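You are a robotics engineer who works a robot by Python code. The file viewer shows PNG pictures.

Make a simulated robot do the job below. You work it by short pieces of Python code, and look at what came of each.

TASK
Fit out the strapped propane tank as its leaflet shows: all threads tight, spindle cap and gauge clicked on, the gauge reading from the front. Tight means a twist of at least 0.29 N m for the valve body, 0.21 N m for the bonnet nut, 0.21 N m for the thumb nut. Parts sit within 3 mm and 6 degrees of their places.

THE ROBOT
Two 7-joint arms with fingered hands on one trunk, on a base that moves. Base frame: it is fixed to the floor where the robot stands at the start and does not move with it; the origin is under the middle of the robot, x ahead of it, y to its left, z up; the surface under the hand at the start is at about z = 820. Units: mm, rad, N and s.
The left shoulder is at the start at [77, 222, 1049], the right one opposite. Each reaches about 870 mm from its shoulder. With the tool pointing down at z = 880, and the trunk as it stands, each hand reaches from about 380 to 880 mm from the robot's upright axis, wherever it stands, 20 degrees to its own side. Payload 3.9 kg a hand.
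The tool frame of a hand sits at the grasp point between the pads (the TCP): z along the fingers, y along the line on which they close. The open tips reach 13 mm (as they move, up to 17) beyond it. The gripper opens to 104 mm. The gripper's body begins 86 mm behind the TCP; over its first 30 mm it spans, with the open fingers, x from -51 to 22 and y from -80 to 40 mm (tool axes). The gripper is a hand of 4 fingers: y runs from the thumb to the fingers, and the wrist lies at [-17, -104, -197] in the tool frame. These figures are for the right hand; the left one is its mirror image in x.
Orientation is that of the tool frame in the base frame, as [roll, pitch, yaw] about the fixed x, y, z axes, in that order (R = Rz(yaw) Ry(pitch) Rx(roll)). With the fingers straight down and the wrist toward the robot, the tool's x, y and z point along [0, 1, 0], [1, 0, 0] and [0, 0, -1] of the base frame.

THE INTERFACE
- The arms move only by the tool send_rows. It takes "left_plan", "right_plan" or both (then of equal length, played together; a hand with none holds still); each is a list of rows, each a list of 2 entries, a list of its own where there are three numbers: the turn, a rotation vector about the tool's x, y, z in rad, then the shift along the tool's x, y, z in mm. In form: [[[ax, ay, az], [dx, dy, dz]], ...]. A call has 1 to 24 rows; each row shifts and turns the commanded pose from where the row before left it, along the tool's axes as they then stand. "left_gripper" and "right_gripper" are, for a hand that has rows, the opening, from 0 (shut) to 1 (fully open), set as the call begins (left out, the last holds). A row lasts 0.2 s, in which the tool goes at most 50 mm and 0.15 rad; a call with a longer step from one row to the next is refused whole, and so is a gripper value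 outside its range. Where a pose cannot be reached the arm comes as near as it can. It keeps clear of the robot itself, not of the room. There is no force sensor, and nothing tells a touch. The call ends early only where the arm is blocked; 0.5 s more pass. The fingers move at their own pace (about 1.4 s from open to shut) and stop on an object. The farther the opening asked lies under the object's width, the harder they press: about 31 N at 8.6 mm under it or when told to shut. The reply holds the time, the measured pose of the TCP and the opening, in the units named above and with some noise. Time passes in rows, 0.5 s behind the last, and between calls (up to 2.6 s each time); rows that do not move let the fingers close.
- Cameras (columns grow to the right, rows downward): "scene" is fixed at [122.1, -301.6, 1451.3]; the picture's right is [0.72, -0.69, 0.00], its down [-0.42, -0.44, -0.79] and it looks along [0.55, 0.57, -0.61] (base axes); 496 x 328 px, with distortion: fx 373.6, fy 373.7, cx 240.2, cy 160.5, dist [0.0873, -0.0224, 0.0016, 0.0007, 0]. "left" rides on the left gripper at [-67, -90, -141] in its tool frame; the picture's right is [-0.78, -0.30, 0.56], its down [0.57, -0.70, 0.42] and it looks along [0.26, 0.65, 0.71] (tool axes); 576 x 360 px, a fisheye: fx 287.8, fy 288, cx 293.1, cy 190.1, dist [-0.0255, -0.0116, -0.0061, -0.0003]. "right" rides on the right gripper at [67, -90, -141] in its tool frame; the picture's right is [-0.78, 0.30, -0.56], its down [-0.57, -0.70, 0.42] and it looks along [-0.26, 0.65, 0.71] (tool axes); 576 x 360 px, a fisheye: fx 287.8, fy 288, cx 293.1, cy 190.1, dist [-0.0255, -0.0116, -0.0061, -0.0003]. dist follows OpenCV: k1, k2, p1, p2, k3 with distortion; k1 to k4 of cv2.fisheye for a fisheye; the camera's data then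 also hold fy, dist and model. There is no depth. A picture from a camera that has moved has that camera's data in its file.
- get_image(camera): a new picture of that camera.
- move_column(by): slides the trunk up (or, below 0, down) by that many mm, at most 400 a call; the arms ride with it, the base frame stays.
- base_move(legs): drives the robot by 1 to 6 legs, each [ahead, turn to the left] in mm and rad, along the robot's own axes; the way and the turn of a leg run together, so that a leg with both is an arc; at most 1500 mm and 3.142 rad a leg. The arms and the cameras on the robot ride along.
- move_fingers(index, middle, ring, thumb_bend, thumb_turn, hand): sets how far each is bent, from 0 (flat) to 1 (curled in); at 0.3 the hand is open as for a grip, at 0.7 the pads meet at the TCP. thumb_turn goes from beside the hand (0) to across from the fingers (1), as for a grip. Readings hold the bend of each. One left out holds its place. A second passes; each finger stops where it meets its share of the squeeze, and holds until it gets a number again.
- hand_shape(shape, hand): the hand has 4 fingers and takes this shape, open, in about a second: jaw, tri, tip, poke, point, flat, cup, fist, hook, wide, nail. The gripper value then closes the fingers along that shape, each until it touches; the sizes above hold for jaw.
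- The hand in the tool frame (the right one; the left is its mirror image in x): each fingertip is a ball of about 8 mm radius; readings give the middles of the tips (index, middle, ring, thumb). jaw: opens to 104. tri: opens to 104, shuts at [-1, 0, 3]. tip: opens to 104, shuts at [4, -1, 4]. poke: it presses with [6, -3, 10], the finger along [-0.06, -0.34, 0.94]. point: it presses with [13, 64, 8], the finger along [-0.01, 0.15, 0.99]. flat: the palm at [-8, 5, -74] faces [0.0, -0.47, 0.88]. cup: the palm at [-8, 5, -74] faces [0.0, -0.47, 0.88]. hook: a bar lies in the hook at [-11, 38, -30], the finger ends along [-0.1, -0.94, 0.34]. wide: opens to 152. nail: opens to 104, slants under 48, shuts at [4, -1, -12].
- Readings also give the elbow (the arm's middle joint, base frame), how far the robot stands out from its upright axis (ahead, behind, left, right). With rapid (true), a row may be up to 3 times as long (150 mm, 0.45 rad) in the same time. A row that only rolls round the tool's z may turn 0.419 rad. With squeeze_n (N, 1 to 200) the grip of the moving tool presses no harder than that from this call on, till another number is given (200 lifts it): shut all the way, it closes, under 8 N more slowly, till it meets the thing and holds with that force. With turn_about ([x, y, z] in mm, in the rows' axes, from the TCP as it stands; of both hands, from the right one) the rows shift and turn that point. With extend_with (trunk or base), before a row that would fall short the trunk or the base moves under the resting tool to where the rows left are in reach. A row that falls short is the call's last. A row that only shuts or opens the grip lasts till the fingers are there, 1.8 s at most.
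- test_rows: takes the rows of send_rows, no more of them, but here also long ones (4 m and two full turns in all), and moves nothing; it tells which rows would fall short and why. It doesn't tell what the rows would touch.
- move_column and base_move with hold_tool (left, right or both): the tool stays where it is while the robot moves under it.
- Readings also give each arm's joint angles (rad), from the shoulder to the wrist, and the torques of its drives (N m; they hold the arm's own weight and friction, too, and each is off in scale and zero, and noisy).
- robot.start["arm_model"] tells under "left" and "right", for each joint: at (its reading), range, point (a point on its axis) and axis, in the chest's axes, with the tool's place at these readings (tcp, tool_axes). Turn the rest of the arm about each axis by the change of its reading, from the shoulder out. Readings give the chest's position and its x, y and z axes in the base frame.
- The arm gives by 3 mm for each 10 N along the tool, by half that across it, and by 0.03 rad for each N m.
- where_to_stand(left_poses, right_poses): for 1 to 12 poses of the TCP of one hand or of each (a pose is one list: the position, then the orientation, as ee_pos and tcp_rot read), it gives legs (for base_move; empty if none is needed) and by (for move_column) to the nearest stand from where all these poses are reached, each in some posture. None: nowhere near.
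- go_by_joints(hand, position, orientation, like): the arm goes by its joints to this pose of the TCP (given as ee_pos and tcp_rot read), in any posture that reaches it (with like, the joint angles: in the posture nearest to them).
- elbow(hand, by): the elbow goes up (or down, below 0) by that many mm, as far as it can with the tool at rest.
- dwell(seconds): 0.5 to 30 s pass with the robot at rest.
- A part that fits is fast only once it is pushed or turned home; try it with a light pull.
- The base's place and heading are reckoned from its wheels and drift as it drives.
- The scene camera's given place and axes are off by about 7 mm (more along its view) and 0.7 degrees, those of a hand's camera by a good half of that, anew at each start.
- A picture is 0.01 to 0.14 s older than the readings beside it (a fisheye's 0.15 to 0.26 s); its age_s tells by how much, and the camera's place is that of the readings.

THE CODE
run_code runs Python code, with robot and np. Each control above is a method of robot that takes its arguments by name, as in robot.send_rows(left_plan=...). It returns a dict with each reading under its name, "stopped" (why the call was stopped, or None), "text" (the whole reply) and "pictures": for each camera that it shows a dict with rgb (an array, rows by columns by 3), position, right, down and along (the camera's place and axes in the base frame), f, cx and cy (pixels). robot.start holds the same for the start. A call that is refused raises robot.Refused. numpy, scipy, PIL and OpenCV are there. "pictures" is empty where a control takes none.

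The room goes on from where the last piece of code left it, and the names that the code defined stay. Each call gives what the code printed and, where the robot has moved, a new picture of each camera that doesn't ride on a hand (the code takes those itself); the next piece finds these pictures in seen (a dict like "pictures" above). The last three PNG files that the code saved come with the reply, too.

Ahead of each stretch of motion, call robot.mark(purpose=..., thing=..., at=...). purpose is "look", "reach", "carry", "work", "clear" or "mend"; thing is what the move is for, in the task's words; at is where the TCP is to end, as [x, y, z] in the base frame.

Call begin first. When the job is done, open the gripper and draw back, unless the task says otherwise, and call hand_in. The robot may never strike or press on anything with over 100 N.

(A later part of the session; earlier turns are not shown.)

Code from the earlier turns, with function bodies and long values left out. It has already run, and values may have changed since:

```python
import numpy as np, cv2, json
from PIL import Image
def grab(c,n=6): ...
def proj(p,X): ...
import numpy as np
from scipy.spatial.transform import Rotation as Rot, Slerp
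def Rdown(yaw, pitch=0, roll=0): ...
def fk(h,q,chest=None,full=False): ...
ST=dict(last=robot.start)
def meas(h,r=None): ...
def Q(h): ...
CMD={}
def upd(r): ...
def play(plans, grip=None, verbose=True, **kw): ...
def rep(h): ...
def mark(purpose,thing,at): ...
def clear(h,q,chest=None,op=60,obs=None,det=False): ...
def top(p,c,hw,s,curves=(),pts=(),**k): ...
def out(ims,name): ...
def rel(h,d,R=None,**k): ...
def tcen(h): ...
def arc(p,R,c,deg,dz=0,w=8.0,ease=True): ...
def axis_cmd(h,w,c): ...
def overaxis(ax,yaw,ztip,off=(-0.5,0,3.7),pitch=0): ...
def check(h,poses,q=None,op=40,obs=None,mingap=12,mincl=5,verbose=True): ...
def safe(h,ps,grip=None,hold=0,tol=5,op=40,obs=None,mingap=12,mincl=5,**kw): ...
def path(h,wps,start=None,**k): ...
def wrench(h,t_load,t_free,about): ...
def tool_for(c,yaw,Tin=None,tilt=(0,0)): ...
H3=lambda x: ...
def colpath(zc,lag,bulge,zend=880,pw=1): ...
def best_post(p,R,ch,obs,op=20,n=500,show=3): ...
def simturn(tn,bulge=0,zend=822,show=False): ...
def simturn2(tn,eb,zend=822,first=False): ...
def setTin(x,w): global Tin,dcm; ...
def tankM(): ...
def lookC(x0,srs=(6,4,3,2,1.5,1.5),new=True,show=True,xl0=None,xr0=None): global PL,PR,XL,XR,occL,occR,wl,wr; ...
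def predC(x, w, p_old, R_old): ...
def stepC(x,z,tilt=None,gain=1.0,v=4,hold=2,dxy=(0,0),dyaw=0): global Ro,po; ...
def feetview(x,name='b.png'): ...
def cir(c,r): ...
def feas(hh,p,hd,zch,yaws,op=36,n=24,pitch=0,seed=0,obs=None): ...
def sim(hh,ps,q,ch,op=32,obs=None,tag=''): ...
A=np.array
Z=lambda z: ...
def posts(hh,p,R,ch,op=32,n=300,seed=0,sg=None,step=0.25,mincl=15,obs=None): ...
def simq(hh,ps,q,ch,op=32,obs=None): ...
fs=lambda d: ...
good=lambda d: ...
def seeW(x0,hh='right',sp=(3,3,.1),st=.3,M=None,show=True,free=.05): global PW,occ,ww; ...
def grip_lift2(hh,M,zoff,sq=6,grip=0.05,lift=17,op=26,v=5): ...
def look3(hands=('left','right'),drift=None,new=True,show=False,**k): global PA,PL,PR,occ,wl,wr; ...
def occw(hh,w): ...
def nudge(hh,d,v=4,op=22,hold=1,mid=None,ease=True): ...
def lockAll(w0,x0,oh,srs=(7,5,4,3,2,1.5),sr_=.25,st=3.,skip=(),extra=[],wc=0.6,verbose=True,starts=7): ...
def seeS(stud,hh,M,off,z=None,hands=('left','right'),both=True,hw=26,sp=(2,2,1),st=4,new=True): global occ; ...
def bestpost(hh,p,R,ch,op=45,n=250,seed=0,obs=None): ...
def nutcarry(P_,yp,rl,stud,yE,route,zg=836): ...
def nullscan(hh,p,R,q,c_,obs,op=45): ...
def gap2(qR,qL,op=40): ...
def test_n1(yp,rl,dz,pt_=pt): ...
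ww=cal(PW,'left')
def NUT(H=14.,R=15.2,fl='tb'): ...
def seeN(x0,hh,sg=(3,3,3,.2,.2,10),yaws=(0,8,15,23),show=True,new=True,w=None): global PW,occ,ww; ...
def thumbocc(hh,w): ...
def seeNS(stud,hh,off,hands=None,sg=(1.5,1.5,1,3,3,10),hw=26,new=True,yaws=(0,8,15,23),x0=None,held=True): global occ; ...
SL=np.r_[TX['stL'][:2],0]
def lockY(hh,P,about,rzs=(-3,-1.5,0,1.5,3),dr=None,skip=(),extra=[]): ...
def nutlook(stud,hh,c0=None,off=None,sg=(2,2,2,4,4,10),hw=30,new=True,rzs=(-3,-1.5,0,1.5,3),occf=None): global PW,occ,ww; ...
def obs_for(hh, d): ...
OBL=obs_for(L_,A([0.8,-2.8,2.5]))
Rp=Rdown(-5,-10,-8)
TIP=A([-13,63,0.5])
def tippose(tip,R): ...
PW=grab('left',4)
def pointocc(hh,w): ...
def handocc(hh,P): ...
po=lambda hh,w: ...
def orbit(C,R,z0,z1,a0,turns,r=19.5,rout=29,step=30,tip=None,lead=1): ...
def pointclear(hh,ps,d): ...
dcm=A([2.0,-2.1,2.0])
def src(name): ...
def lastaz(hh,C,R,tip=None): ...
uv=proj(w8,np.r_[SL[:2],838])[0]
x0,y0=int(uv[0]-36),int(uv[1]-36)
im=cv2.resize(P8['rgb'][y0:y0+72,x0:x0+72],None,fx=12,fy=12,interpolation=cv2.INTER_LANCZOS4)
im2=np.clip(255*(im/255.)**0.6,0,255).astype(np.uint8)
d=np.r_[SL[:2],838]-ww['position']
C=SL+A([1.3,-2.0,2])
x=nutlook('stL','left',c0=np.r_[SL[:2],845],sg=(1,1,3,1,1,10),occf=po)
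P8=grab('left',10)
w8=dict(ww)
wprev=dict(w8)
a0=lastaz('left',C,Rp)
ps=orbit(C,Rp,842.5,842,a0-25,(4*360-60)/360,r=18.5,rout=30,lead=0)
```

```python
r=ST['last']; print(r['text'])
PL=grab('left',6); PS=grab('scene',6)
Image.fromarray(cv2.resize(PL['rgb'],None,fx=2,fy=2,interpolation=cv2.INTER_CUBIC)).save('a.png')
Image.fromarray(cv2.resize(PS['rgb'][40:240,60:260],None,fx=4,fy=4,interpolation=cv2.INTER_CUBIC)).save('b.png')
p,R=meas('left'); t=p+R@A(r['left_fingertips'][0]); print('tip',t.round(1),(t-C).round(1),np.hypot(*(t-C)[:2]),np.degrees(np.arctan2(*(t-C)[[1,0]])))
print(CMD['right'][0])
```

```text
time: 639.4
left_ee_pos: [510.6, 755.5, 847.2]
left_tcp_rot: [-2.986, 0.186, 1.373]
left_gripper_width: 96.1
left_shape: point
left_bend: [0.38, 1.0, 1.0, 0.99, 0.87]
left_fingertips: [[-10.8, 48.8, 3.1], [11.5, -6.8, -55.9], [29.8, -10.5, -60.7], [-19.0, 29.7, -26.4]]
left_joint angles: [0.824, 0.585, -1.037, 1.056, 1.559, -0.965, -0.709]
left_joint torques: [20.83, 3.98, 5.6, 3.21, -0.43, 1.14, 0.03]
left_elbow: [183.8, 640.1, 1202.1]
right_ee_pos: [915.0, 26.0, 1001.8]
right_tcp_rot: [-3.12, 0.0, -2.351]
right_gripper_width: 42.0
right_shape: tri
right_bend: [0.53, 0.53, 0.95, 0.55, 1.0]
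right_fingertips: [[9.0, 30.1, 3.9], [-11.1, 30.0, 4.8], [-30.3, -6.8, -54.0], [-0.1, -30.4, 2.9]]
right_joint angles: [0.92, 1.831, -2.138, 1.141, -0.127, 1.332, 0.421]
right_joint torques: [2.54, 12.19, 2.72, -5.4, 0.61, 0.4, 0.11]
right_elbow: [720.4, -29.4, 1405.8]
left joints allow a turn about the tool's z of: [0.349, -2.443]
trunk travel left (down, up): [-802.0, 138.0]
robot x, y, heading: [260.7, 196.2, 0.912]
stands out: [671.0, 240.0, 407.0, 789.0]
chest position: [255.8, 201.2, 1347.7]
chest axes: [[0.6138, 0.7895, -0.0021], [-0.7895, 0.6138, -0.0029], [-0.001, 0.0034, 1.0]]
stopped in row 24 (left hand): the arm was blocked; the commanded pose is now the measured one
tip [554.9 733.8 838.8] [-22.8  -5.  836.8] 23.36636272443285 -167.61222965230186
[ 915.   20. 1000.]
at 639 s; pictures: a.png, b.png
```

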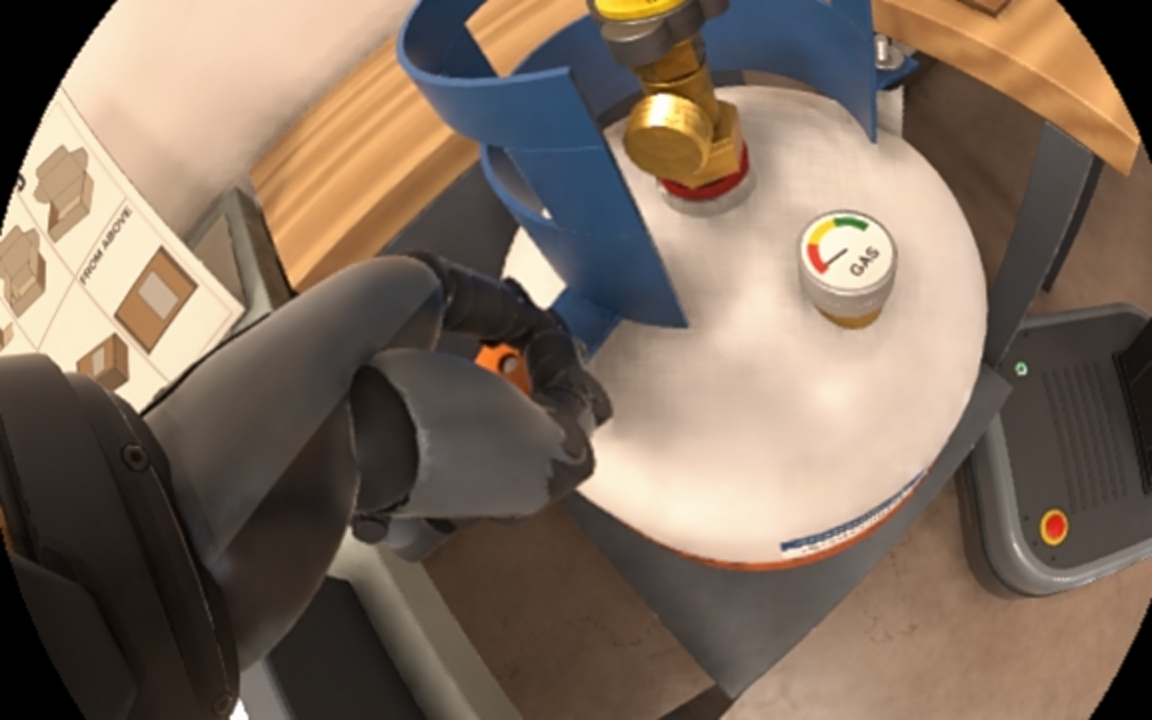

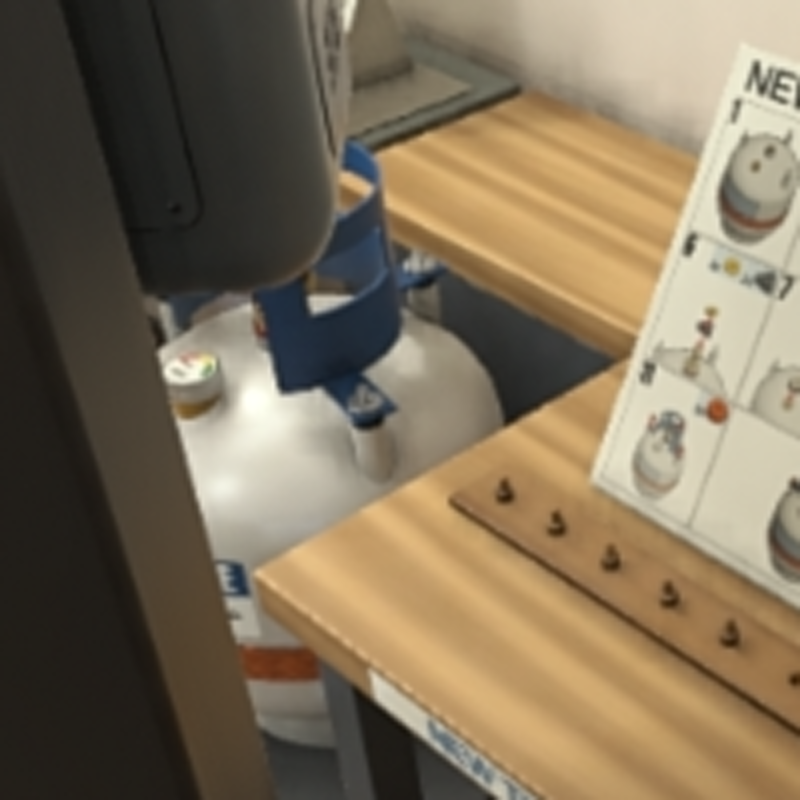

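```python
p,R=meas('left'); CMD['left']=(p.copy(),R.copy()); tl=A(r['left_joint torques'])
defl=R@(A(r['left_fingertips'][0])-TIP); u=A([np.cos(np.radians(-175)),np.sin(np.radians(-175)),0])
p1=p+defl+6*u+Z(2); print(defl.round(1),p1.round(1))
# then on round the outside to the looking place
tp=lambda az,rr,z:A([C[0]+rr*np.cos(np.radians(az)),C[1]+rr*np.sin(np.radians(az)),z])-Rp@TIP
ps=path('left',[(p1,R,7),(tp(150,36,858),Rp,10),(tp(100,34,872),Rp,10)],rad=.7)
print(len(ps),pointclear('left',ps,dcm)); check('left',ps,obs=OBL)
mark('mend','thumb nut',ps[-1][0])
r=safe('left',ps,hold=2,obs=OBL); print(r['left_fingertips'][0],r['left_joint torques'],tl,r['right_ee_pos'],r['robot x, y, heading'],r['chest position'])
x=nutlook('stL','left',c0=np.r_[SL[:2],843],sg=(1,1,3,1,1,10),occf=po)
Image.fromarray(cv2.resize(PW['rgb'],None,fx=2,fy=2,interpolation=cv2.INTER_CUBIC)).save('b.png')
```

```text
[-13.7   4.9  -0.8] [490.9 759.9 848.4]
10 (np.float64(28.1), 0)
OK  e 0.001 lim 0.99(j2) cl 22@9 gap 317 dq 0.09 q4min 1.06 q6min 0.90 [ 0.86  0.66 -1.04  1.13  1.49 -0.94 -0.53] {'collar': (77, 22), 'ltable': (61, 24), 'dispenser': (22, 30), 'tank': (79, 20)}
left t 641.9 pos [514.1 786.2 882.5] err [ 3.2 -4.4  0.9] rot err [0.2 0.5 1.2] w 96.1 q [ 0.86  0.66 -1.05  1.13  1.48 -0.93 -0.49]
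Traceback (most recent call last):
  File "code380", line 9, in <module>
    r=safe('left',ps,hold=2,obs=OBL); print(r['left_fingertips'][0],r['left_joint torques'],tl,r['right_ee_pos'],r['robot x, y, heading'],r['chest position'])
AssertionError: the hand is not where it should be
at 642 s; pictures: scene
```

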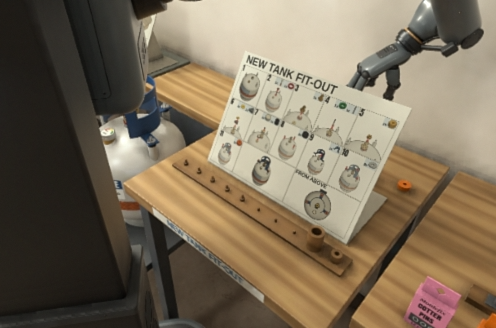

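```python
r=ST['last']; print(r['left_fingertips'][0],r['left_joint torques'],tl,r['right_ee_pos'],r['robot x, y, heading'],r['chest position'])
p,R=meas('left'); CMD['left']=(p.copy(),R.copy())
x=nutlook('stL','left',c0=np.r_[SL[:2],843],sg=(1,1,3,1,1,10),occf=po)
Image.fromarray(cv2.resize(PW['rgb'],None,fx=2,fy=2,interpolation=cv2.INTER_CUBIC)).save('b.png')
```

```text
[-12.8, 62.2, -1.0] [20.3, 5.47, 5.61, 3.68, -0.37, 0.65, 0.01] [20.83  3.98  5.6   3.21 -0.43  1.14  0.03] [914.9, 19.3, 999.6] [260.2, 195.4, 0.907] [256.1, 196.4, 1348.3]
lock inl [364, 422, 435, 428, 413] / 827 tcp [510.5 790.1 880. ] yaw -3.5 (cmd -3.8) cmd-real [ 3.6 -3.9  2.5]
nut [575.9  741.26 844.55   0.18   0.14  17.43] score 75 in tool [-41.16  73.63  28.33] to stud [-0.55  0.46  2.95]
at 642 s; pictures: a.png, b.png
```

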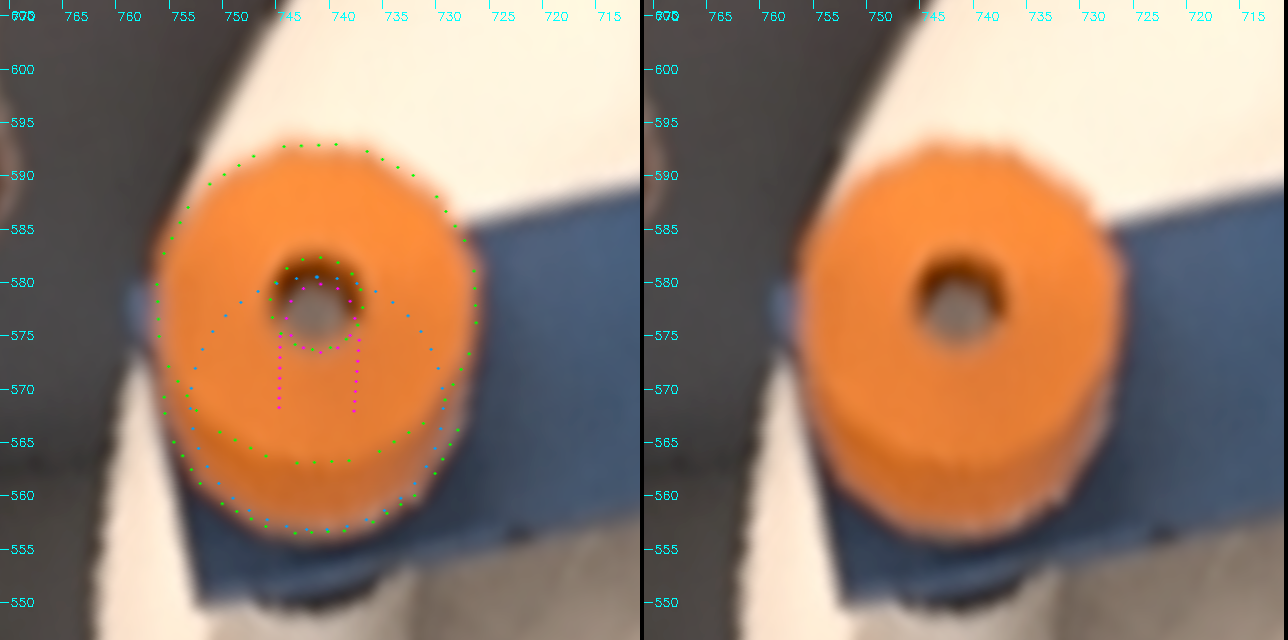

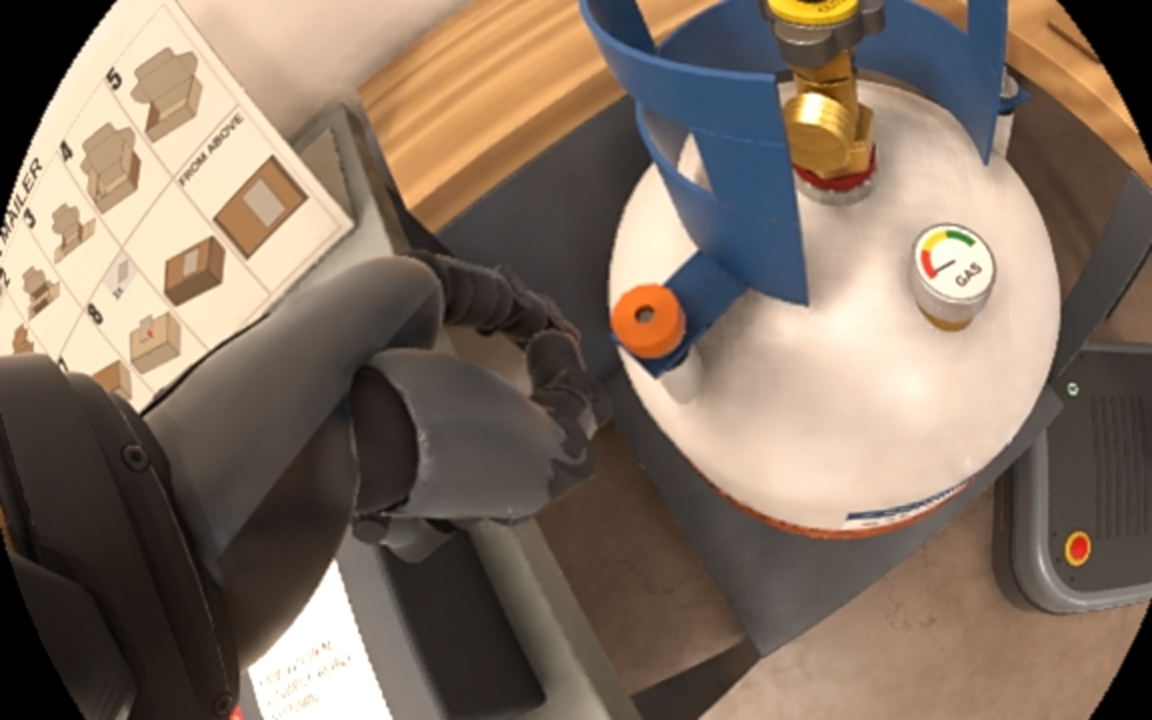

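```python
print(clear('left',Q('left'),None,104,OBL,True))
DLc=A([2.2,-3.6,2.6]); axL=SL+DLc*[1,1,0]
p2,R2=overaxis(axL,20,841.5,off=(0.5,0,3.7))
ps=path('left',[(p2+[-6,10,28],R2,14),(p2+Z(14),R2,8)],rad=.7)
check('left',ps,op=46,obs=OBL); print(len(ps),p2)
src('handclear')
```

```text
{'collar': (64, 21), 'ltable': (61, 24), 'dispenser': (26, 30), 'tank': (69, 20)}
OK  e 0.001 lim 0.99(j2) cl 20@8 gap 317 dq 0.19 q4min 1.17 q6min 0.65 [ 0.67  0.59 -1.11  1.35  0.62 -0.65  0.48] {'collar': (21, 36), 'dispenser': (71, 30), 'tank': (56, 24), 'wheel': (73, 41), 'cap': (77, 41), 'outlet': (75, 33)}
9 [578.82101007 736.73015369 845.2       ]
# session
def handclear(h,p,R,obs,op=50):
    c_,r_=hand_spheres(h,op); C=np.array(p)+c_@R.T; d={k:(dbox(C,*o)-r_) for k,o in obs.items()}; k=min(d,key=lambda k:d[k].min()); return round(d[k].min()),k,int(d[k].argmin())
at 642 s; pictures: none, as the robot has not moved
```

```python
mark('reach','thumb nut',p2)
upd(robot.hand_shape(shape='tri',hand='left'))
r=safe('left',ps,grip=0.46,hold=2,obs=OBL,op=48); print(tcen('left'))
x=nutlook('stL','left',c0=np.r_[SL[:2],844.5],sg=(1,1,2,1,1,10))
```

```text
left t 645.6 pos [578.3 737.7 859.3] err [-0.5  1.   0.1] rot err [0.1 0.1 0.1] w 47.8 q [ 0.66  0.58 -1.09  1.35  0.61 -0.66  0.47]
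(array([-1.2,  0.2]), 33.4, array([4.2, 4.6, 3.3]))
lock inl [242, 337, 321, 343, 201] / 721 tcp [575.3 740.2 856.1] yaw 21.2 (cmd 20.0) cmd-real [ 3.5 -3.4  3.1]
nut [575.39 741.55 845.36  -0.23   0.03   4.74] score 48 in tool [ 1.11  0.66 10.75] to stud [-1.06  0.75  3.76]
at 646 s; pictures: scene, a.png
```

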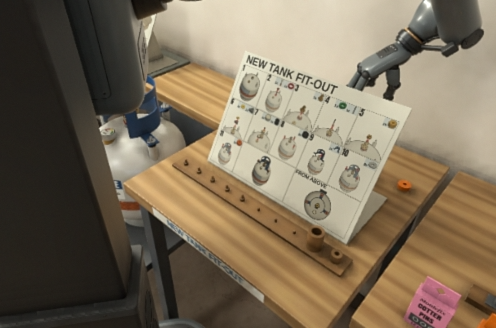

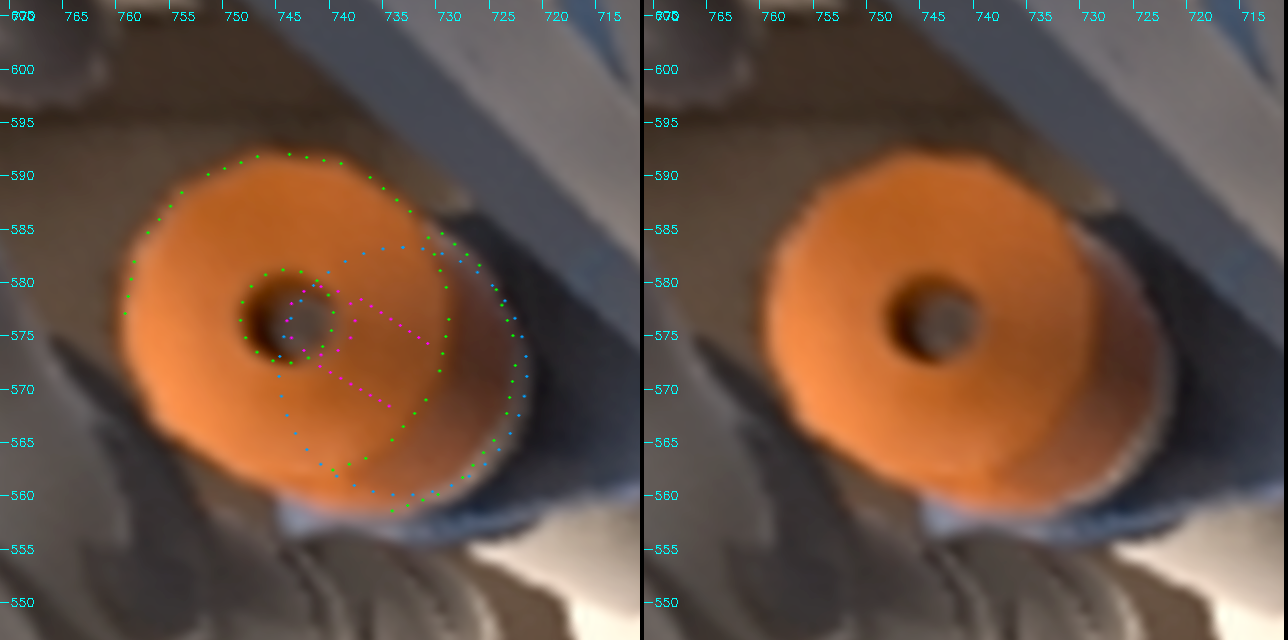

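```python
L_='left'
R=CMD[L_][1]; d=R@A([1.5,0.4,12.3]); axc=axis_cmd(L_,ww,x[:3])
nudge(L_,d,v=6,op=48,hold=0) if 0 else safe(L_,path(L_,[(CMD[L_][0]+d,None,6)]),obs=OBL,op=48)
t0=A(ST['last']['left_joint torques'])
mark('work','thumb nut',CMD[L_][0])
rel(L_,[0,0,0],grip=0.05,squeeze_n=18,verbose=False); print('grip',tcen(L_),ST['last']['left_fingertips']); rep(L_); t1=A(ST['last']['left_joint torques'])
xa=nutlook('stL','left',c0=np.r_[SL[:2],844.5],sg=(1,1,2,1,1,10))
print(axc,CMD[L_][0])
```

```text
left t 646.7 pos [577.7 738.5 847.2] err [-1.   0.2  0.3] rot err [0.1 0.1 0.1] w 47.8 q [ 0.65  0.56 -1.1   1.3   0.61 -0.63  0.46]
grip (array([ 1.6, -0.4]), 20.4, array([4.7, 2.8, 2.1])) [[-7.1, 18.1, 4.7], [11.4, 17.5, 2.8], [29.9, -7.4, -55.9], [0.3, -20.8, 2.1]]
left t 647.8 pos [576.8 738.4 845.8] err [-1.9  0.1 -1.1] rot err [0.1 0.3 0.1] w 23.1 q [ 0.65  0.56 -1.1   1.3   0.61 -0.63  0.46]
lock inl [278, 313, 331, 323, 203] / 696 tcp [577.7 741.8 844.3] yaw 20.2 (cmd 20.0) cmd-real [ 1.  -3.5  2.6]
nut [576.91 740.64 844.85  -0.13   0.2   17.4 ] score 36 in tool [-0.85 -1.13 -0.56] to stud [ 0.46 -0.16  3.25]
[578.90477802 738.10679493 848.46095722] [578.6838569  738.27650068 846.9       ]
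at 648 s; pictures: scene, a.png
```

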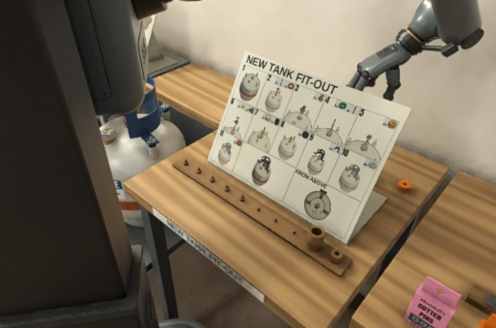

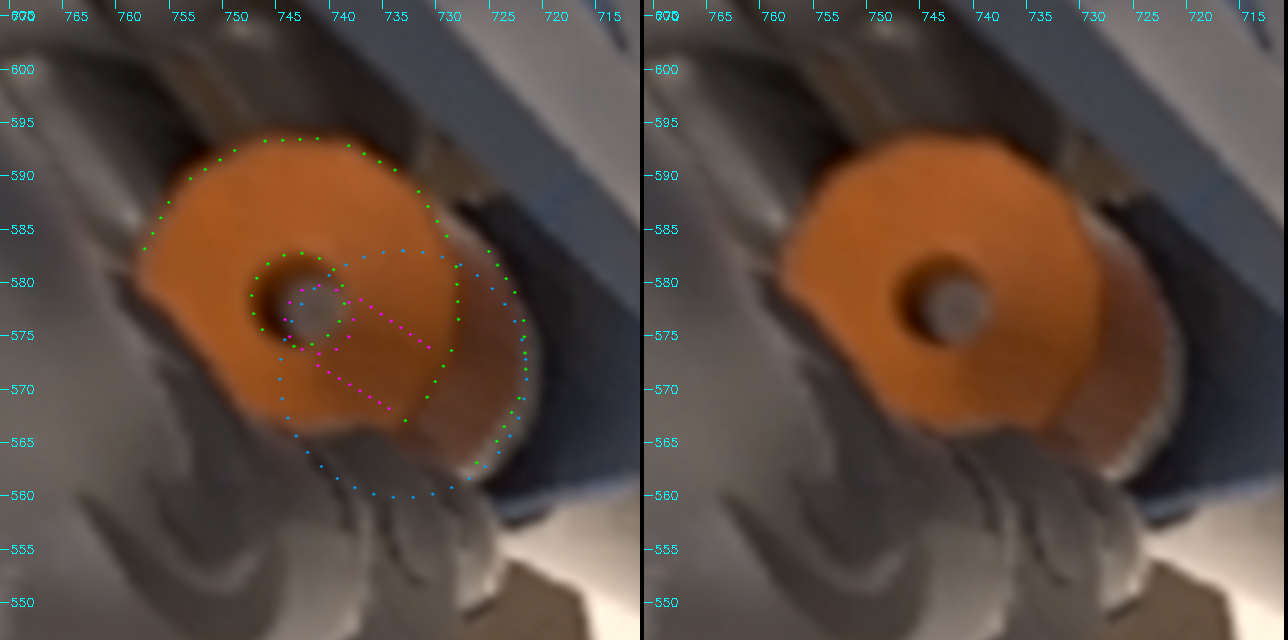

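```python
wa=dict(ww); ax=A([578.2,738.4])
ps=arc(*CMD[L_],ax,-25,0,w=6)
r=safe(L_,ps,hold=1,obs=OBL,op=30); t2=A(r['left_joint torques']); print(t0,t1,t2,r['left_fingertips'],sep='\n')
print(wrench(L_,t2,t1,np.r_[ax,840]))
xb=nutlook('stL','left',c0=np.r_[SL[:2],844.5],sg=(1,1,2,1,1,10))
out([top(w,np.r_[SL[:2],844.5],24,13,[],tick=5,gain=.7) for w in (wa,ww)],'b.png')
```

```text
left t 649.4 pos [579.6 741.5 845.6] err [ 1.   3.4 -1.3] rot err [ 0.4 -0.4  0.7] w 19.8 q [ 0.84  0.6  -1.23  1.2   1.34 -0.55 -0.36]
[17.79  2.26  5.45  4.78 -0.9   1.03  0.01]
[17.99  3.21  5.73  5.31 -1.04  0.87 -0.01]
[18.17  2.2   5.07  5.24  0.09  0.13 -0.1 ]
[[-7.8, 19.1, 4.5], [11.7, 13.8, 3.8], [30.3, -4.9, -64.6], [-2.0, -18.6, 2.3]]
(array([-1.99,  0.36,  0.09, -1.36, -0.15, -1.05]), array([2.23, 1.45, 1.92, 0.38, 0.34, 0.26]))
lock inl [204, 261, 355, 360, 365] / 801 tcp [575.1 743.8 843.3] yaw -2.3 (cmd -5.0) cmd-real [ 3.5 -5.8  3.6]
nut [575.93 741.   843.26  -0.12   0.12   7.65] score 37 in tool [-2.81  0.99  0.01] to stud [-0.52  0.2   1.66]
at 649 s; pictures: scene, a.png, b.png
```

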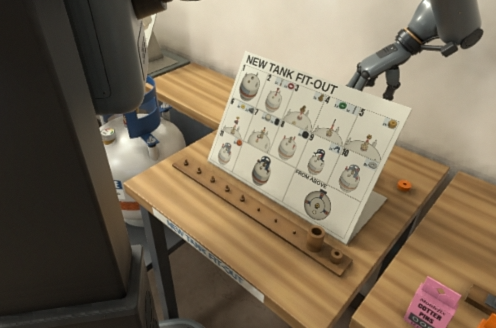

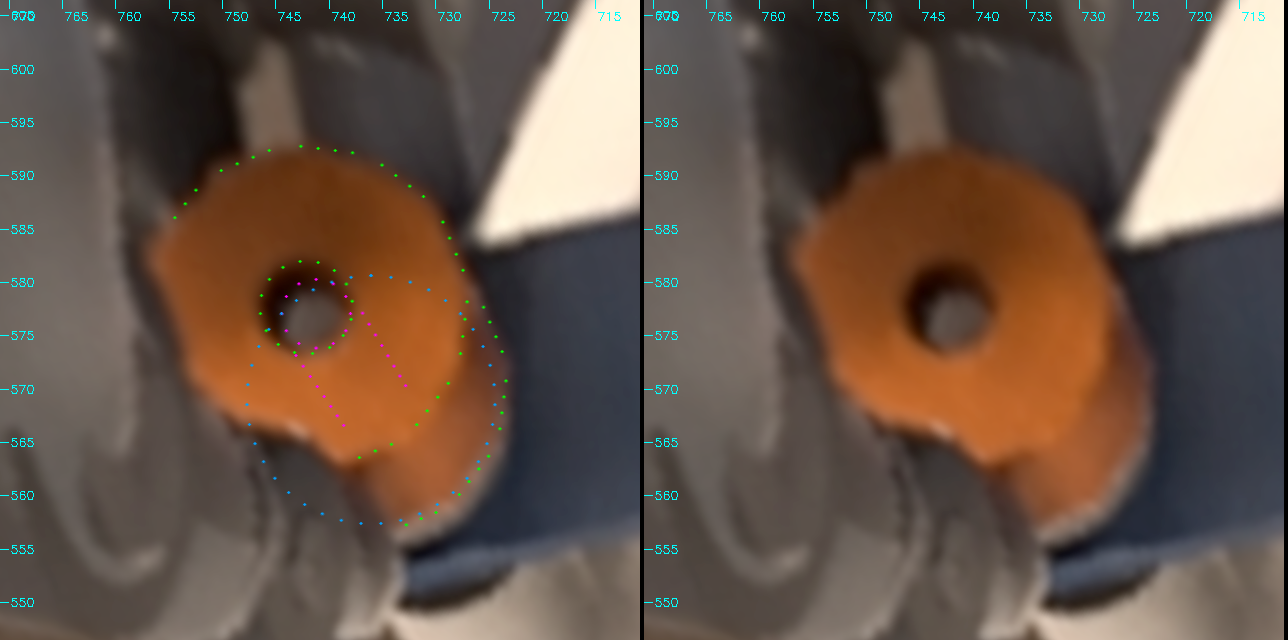

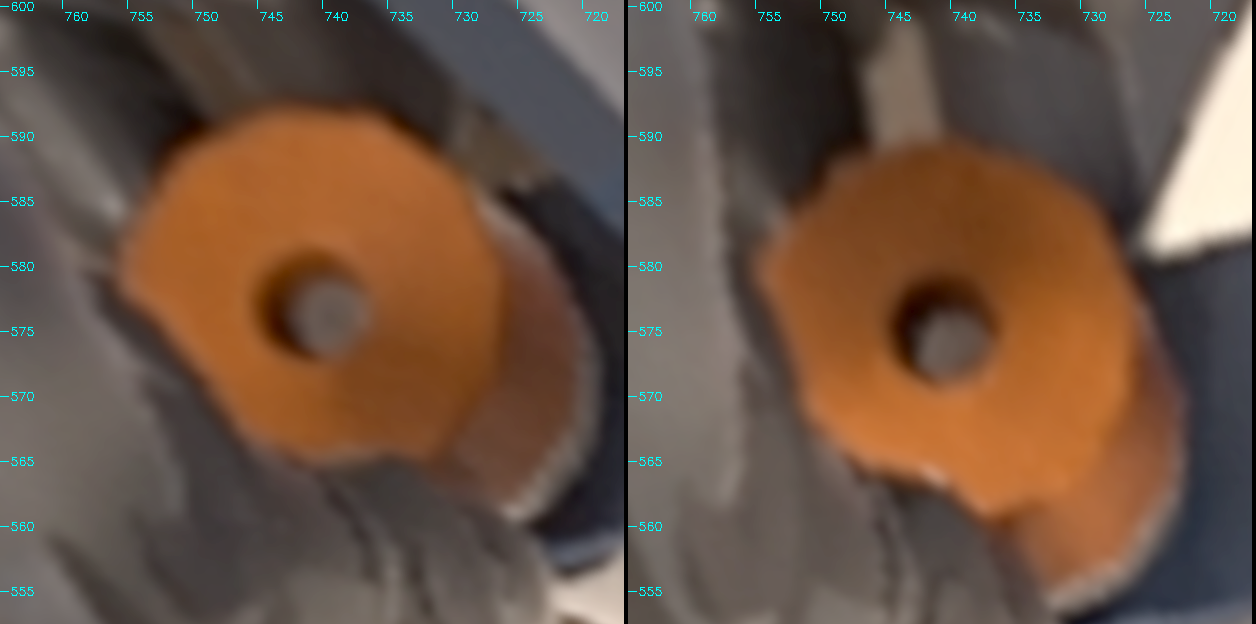

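```python
wb=dict(ww)
ps=[(p_+A([.3,1.5,0])*(i+1)/3,R_) for i,(p_,R_) in enumerate(arc(*CMD[L_],ax,-7,0,w=2.4))]
print(len(ps)); r=play({L_:[CMD[L_]]+ps+[ps[-1]]},{L_:0.03},squeeze_n=28); t3=A(r['left_joint torques']); print(t3,r['left_fingertips'])
xc=nutlook('stL','left',c0=np.r_[SL[:2],844],sg=(1,1,2,1,1,10),rzs=(0,1.5,3,4.5))
out([top(w,np.r_[SL[:2],844.5],24,13,[],tick=5,gain=.7) for w in (wb,ww)],'b.png')
```

```text
4
left t 650.7 pos [579.9 742.  845.4] err [ 1.   2.  -1.5] rot err [ 0.5 -0.1  0.4] w 18.1 q [ 0.87  0.57 -1.21  1.12  1.52 -0.62 -0.64]
[19.77  2.34  5.22  4.05  0.03 -0.22 -0.18] [[-7.8, 19.1, 4.5], [10.8, 12.5, 2.7], [30.3, -4.9, -64.6], [-1.4, -18.0, 2.9]]
lock inl [307, 345, 348, 215] / 804 tcp [577.  744.9 843.8] yaw -10.4 (cmd -12.0) cmd-real [ 2.  -4.8  3.1]
nut [576.62 741.04 845.07   0.01   0.23   1.76] score 37 in tool [-3.82  0.35 -1.3 ] to stud [0.17 0.24 3.47]
at 651 s; pictures: scene, a.png, b.png
```

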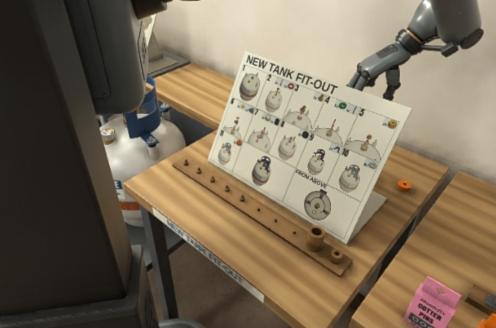

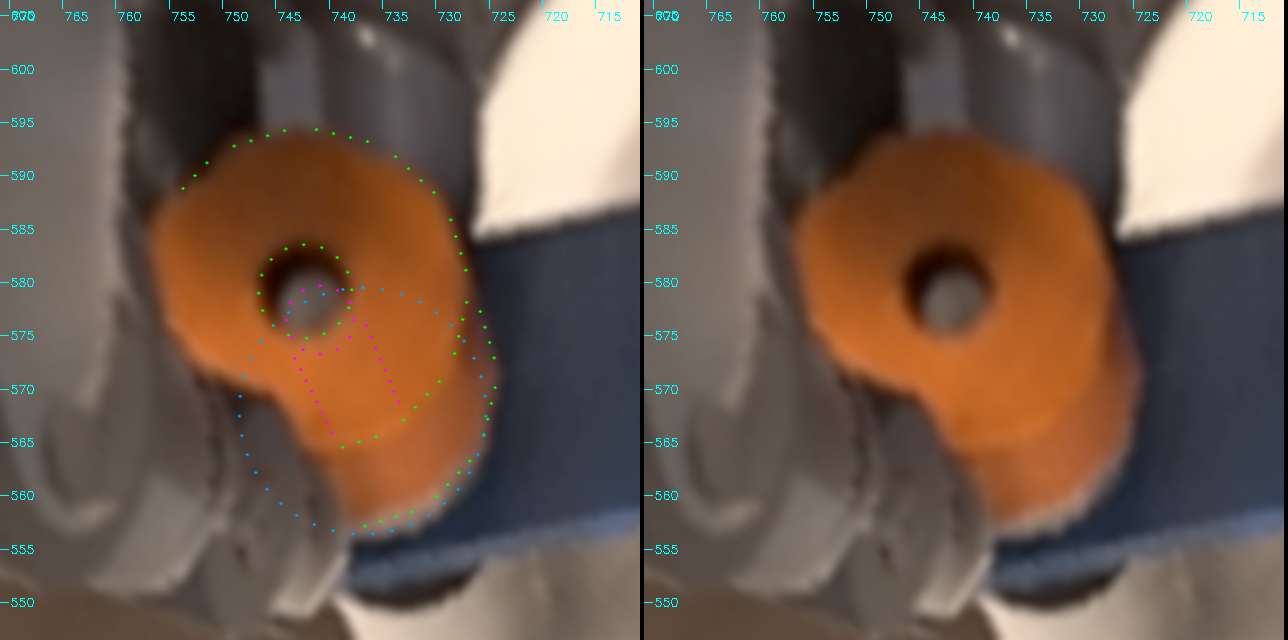

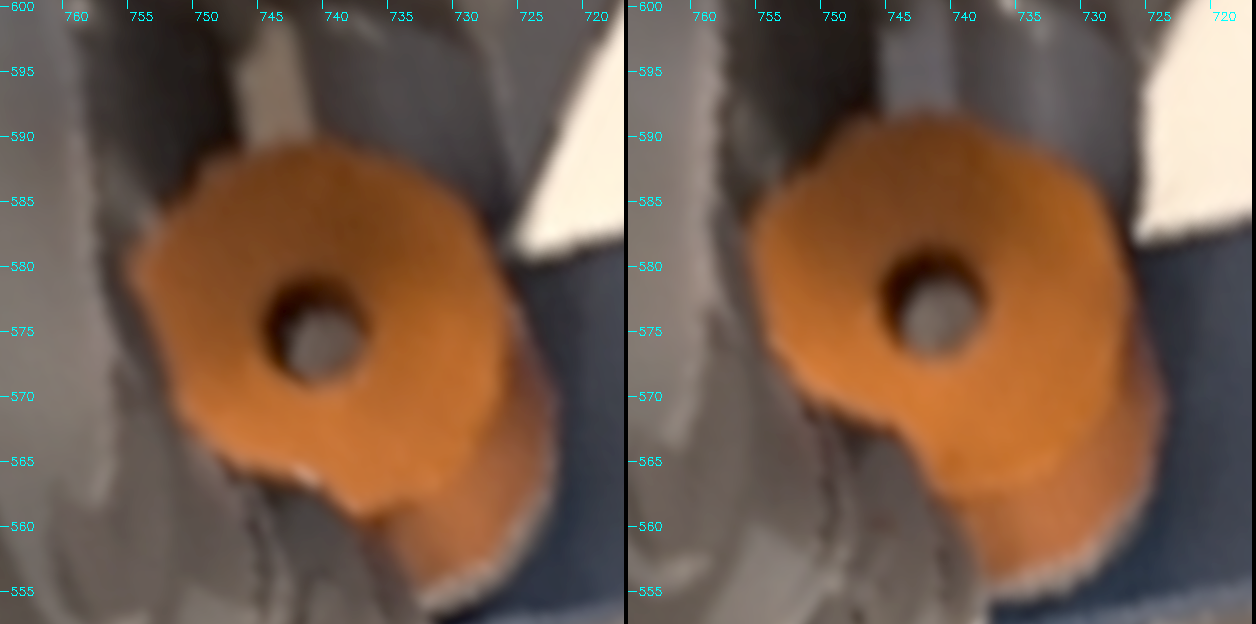

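```python
wc=dict(ww); mp=meas(L_)
rel(L_,[0,0,0],grip=0.46,verbose=False); rep(L_); t4=A(ST['last']['left_joint torques']); print(t3,t4,sep='\n')
print(wrench(L_,t3,t4,np.r_[ax,840]))
m2=meas(L_); print('spring back',(m2[0]-mp[0]).round(1),np.degrees(Rot.from_matrix(m2[1]@mp[1].T).as_rotvec()).round(2))
xd=nutlook('stL','left',c0=np.r_[SL[:2],844],sg=(1,1,2,1,1,10),rzs=(-1.5,0,1.5,3))
out([top(w,np.r_[SL[:2],844.5],24,13,[],tick=5,gain=.7) for w in (wc,ww)],'b.png')
```

```text
left t 652.2 pos [579.3 741.  846. ] err [ 0.4  1.  -0.9] rot err [0.4 0.1 0. ] w 48.1 q [ 0.87  0.57 -1.21  1.12  1.52 -0.62 -0.64]
[19.77  2.34  5.22  4.05  0.03 -0.22 -0.18]
[20.49  3.25  5.45  3.03 -0.4   0.88  0.03]
(array([-3.96, -2.73,  3.5 , -0.29, -0.  , -0.62]), array([2.13, 1.49, 1.86, 0.4 , 0.34, 0.25]))
spring back [-0.6 -1.   0.6] [-0.07  0.2  -0.4 ]
lock inl [311, 376, 372, 241] / 812 tcp [577.2 743.6 843.9] yaw -11.9 (cmd -12.0) cmd-real [ 1.8 -3.5  3. ]
nut [576.83 740.8  845.37   0.1    0.27   2.03] score 52 in tool [-2.78  0.22 -1.52] to stud [ 0.38 -0.    3.77]
at 652 s; pictures: scene, a.png, b.png
```

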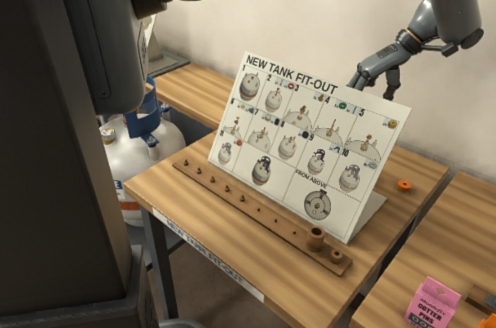

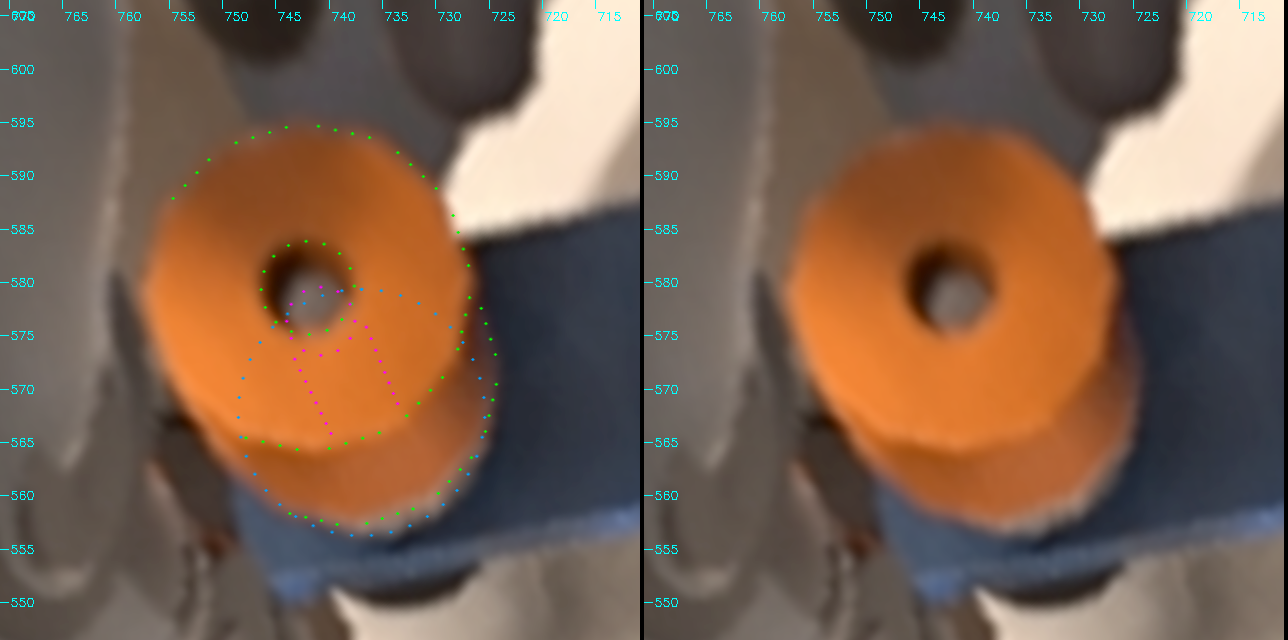

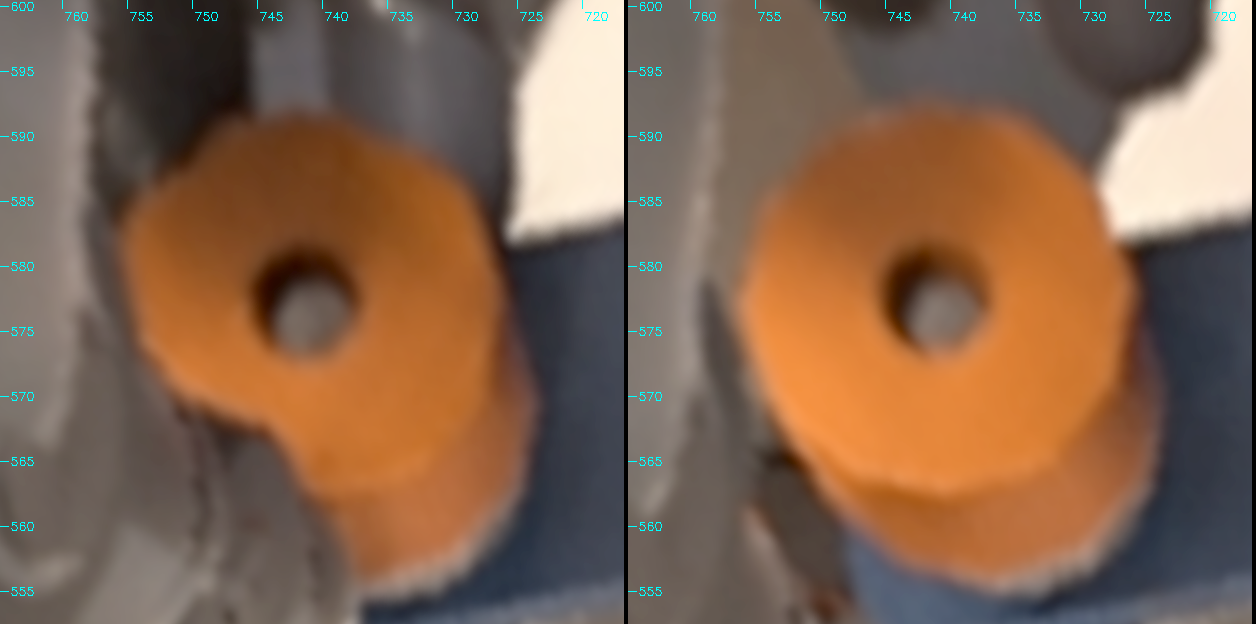

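```python
pr=(A([577.8,738.8,846.3]),Rdown(21))
r=safe(L_,path(L_,[(pr[0],pr[1],10,.13)]),hold=0,obs=OBL,op=48)
rel(L_,[0,0,0],grip=0.05,squeeze_n=31,verbose=False); print('grip',tcen(L_),ST['last']['left_fingertips']); rep(L_); t1=A(ST['last']['left_joint torques'])
ps=arc(*CMD[L_],A([578.0,738.6]),-24,0,w=6)
r=play({L_:ps+[ps[-1]]}); t2=A(r['left_joint torques']); print(r['left_fingertips']); mp=meas(L_)
xe=nutlook('stL','left',c0=np.r_[SL[:2],844],sg=(1,1,2,1,1,10),rzs=(0,1.5,3,4.5)); we=dict(ww)
rel(L_,[0,0,0],grip=0.46,verbose=False); rep(L_); t4=A(ST['last']['left_joint torques']); print(t1,t2,t4,sep='\n')
print(wrench(L_,t2,t4,np.r_[ax,840]))
m2=meas(L_); print('spring back',(m2[0]-mp[0]).round(1),np.degrees(Rot.from_matrix(m2[1]@mp[1].T).as_rotvec()).round(2))
wd=dict(wc); xf=nutlook('stL','left',c0=np.r_[SL[:2],844],sg=(1,1,2,1,1,10),rzs=(-1.5,0,1.5,3))
out([top(w,np.r_[SL[:2],844.5],24,13,[],tick=5,gain=.7) for w in (we,ww)],'b.png')
```

```text
left t 653.8 pos [576.9 740.7 845.5] err [-0.9  1.9 -0.8] rot err [0.2 0.2 0.1] w 48.1 q [ 0.68  0.58 -1.16  1.3   0.59 -0.6   0.53]
grip (array([-3.1,  0.1]), 19.9, array([4. , 3.4, 1.8])) [[-7.7, 19.4, 4.0], [10.5, 14.6, 3.4], [30.4, -6.6, -55.7], [-0.5, -19.6, 1.8]]
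left t 654.9 pos [577.4 740.5 845.2] err [-0.4  1.7 -1.1] rot err [ 0.2  0.2 -0.1] w 20.7 q [ 0.68  0.58 -1.16  1.3   0.6  -0.6   0.53]
left t 656.5 pos [577.3 742.4 845.5] err [-0.6  3.5 -0.8] rot err [ 0.4 -0.3  0.8] w 15.1 q [ 0.88  0.62 -1.32  1.22  1.31 -0.49 -0.24]
[[-7.7, 18.7, 5.1], [11.0, 13.0, 2.6], [31.0, -4.3, -64.3], [-4.3, -19.8, 3.4]]
lock inl [369, 363, 231, 157] / 802 tcp [574.5 744.  843.5] yaw -1.5 (cmd -3.0) cmd-real [ 3.4 -5.1  2.8]
nut [575.91 741.17 843.14  -0.01   0.11  24.  ] score 30 in tool [-2.78  1.44  0.34] to stud [-0.54  0.37  1.54]
left t 658.0 pos [578.8 739.9 845.5] err [ 0.9  1.  -0.8] rot err [ 0.4 -0.1  0.3] w 48.0 q [ 0.88  0.62 -1.32  1.22  1.32 -0.49 -0.26]
[17.43  3.26  5.52  4.12 -1.01  0.67 -0.03]
[18.49  2.16  4.84  3.88 -0.36  0.13 -0.19]
[20.38  3.86  5.92  2.57 -0.5   0.9   0.  ]
(array([-1.86, -3.57,  0.42,  0.2 ,  0.25, -0.26]), array([2.27, 1.42, 2.01, 0.39, 0.34, 0.26]))
spring back [ 1.5 -2.5  0. ] [ 0.01  0.17 -0.46]
lock inl [376, 308, 384, 220] / 820 tcp [573.8 741.1 843. ] yaw -1.8 (cmd -3.0) cmd-real [ 4.1 -2.2  3.3]
nut [575.74 741.05 843.03  -0.03   0.08  -2.96] score 47 in tool [ 0.06  1.97 -0.06] to stud [-0.71  0.25  1.43]
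at 658 s; pictures: scene, a.png, b.png
```

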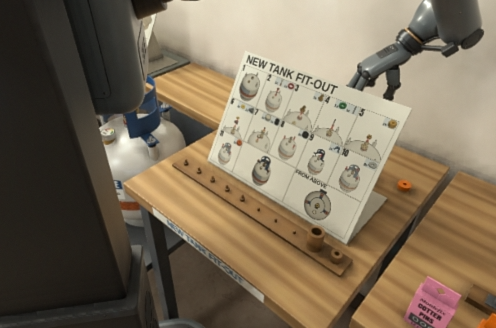

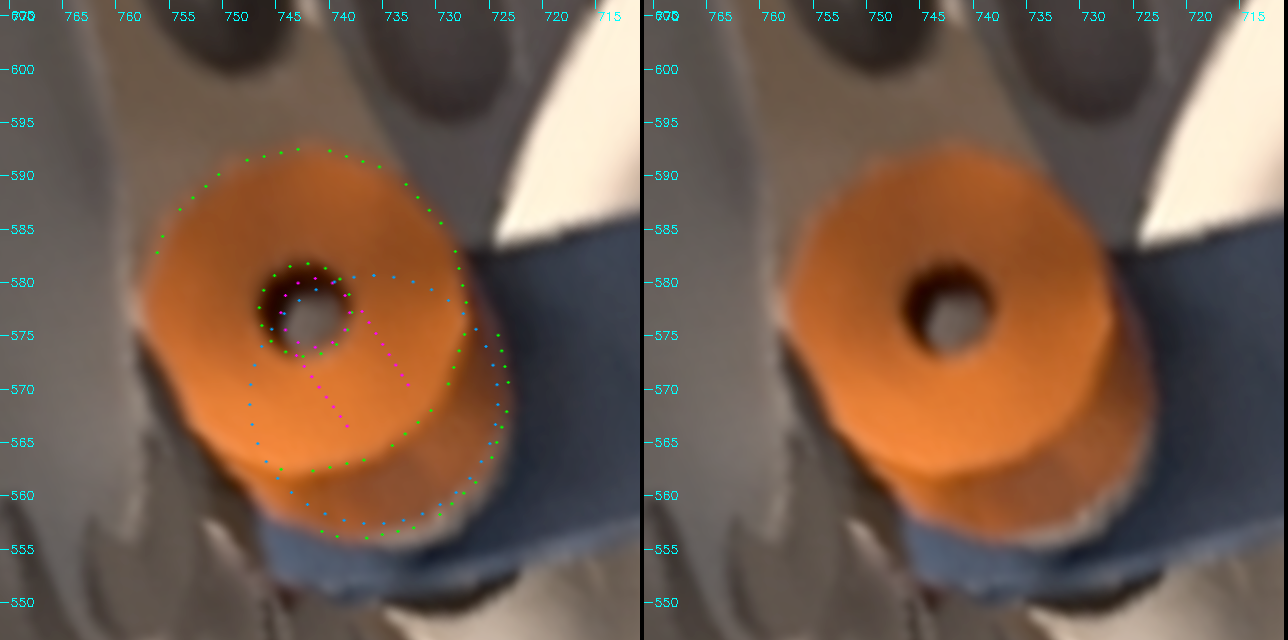

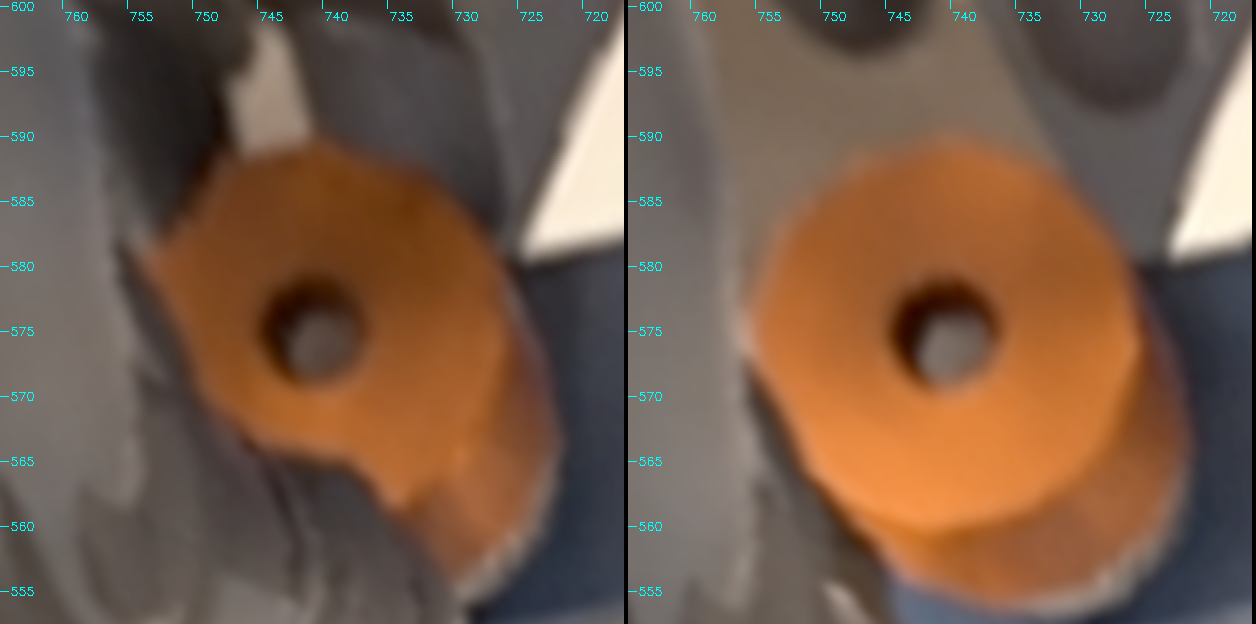

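```python
p,R,P_,A_=fk(L_,Q(L_),None,True)
about=np.r_[ax,840]; J=np.c_[np.cross(A_,(about-P_)/1000),A_]; print(J.round(3))
print('j7 axis in tool',(R.T@A_[6]).round(3),'pt',(R.T@(P_[6]-p)).round(1))
print((t2-t4).round(2))
```

```text
[[ 0.417  0.266  0.529  0.751 -0.591 -0.296]
 [-0.436  0.621  0.034  0.574  0.363  0.734]
 [ 0.287  0.178  0.361 -0.069 -0.871  0.485]
 [ 0.236 -0.457  0.137 -0.357 -0.433 -0.828]
 [ 0.    -0.15  -0.027 -0.899 -0.08   0.43 ]
 [ 0.201  0.047  0.098  0.156 -0.977  0.145]
 [ 0.013 -0.039  0.011 -0.602  0.022  0.799]]
j7 axis in tool [ 0.    -0.602 -0.799] pt [  16.8  -71.4 -152.6]
[-1.89 -1.7  -1.08  1.31  0.14 -0.77 -0.19]
at 658 s; pictures: none, as the robot has not moved
```

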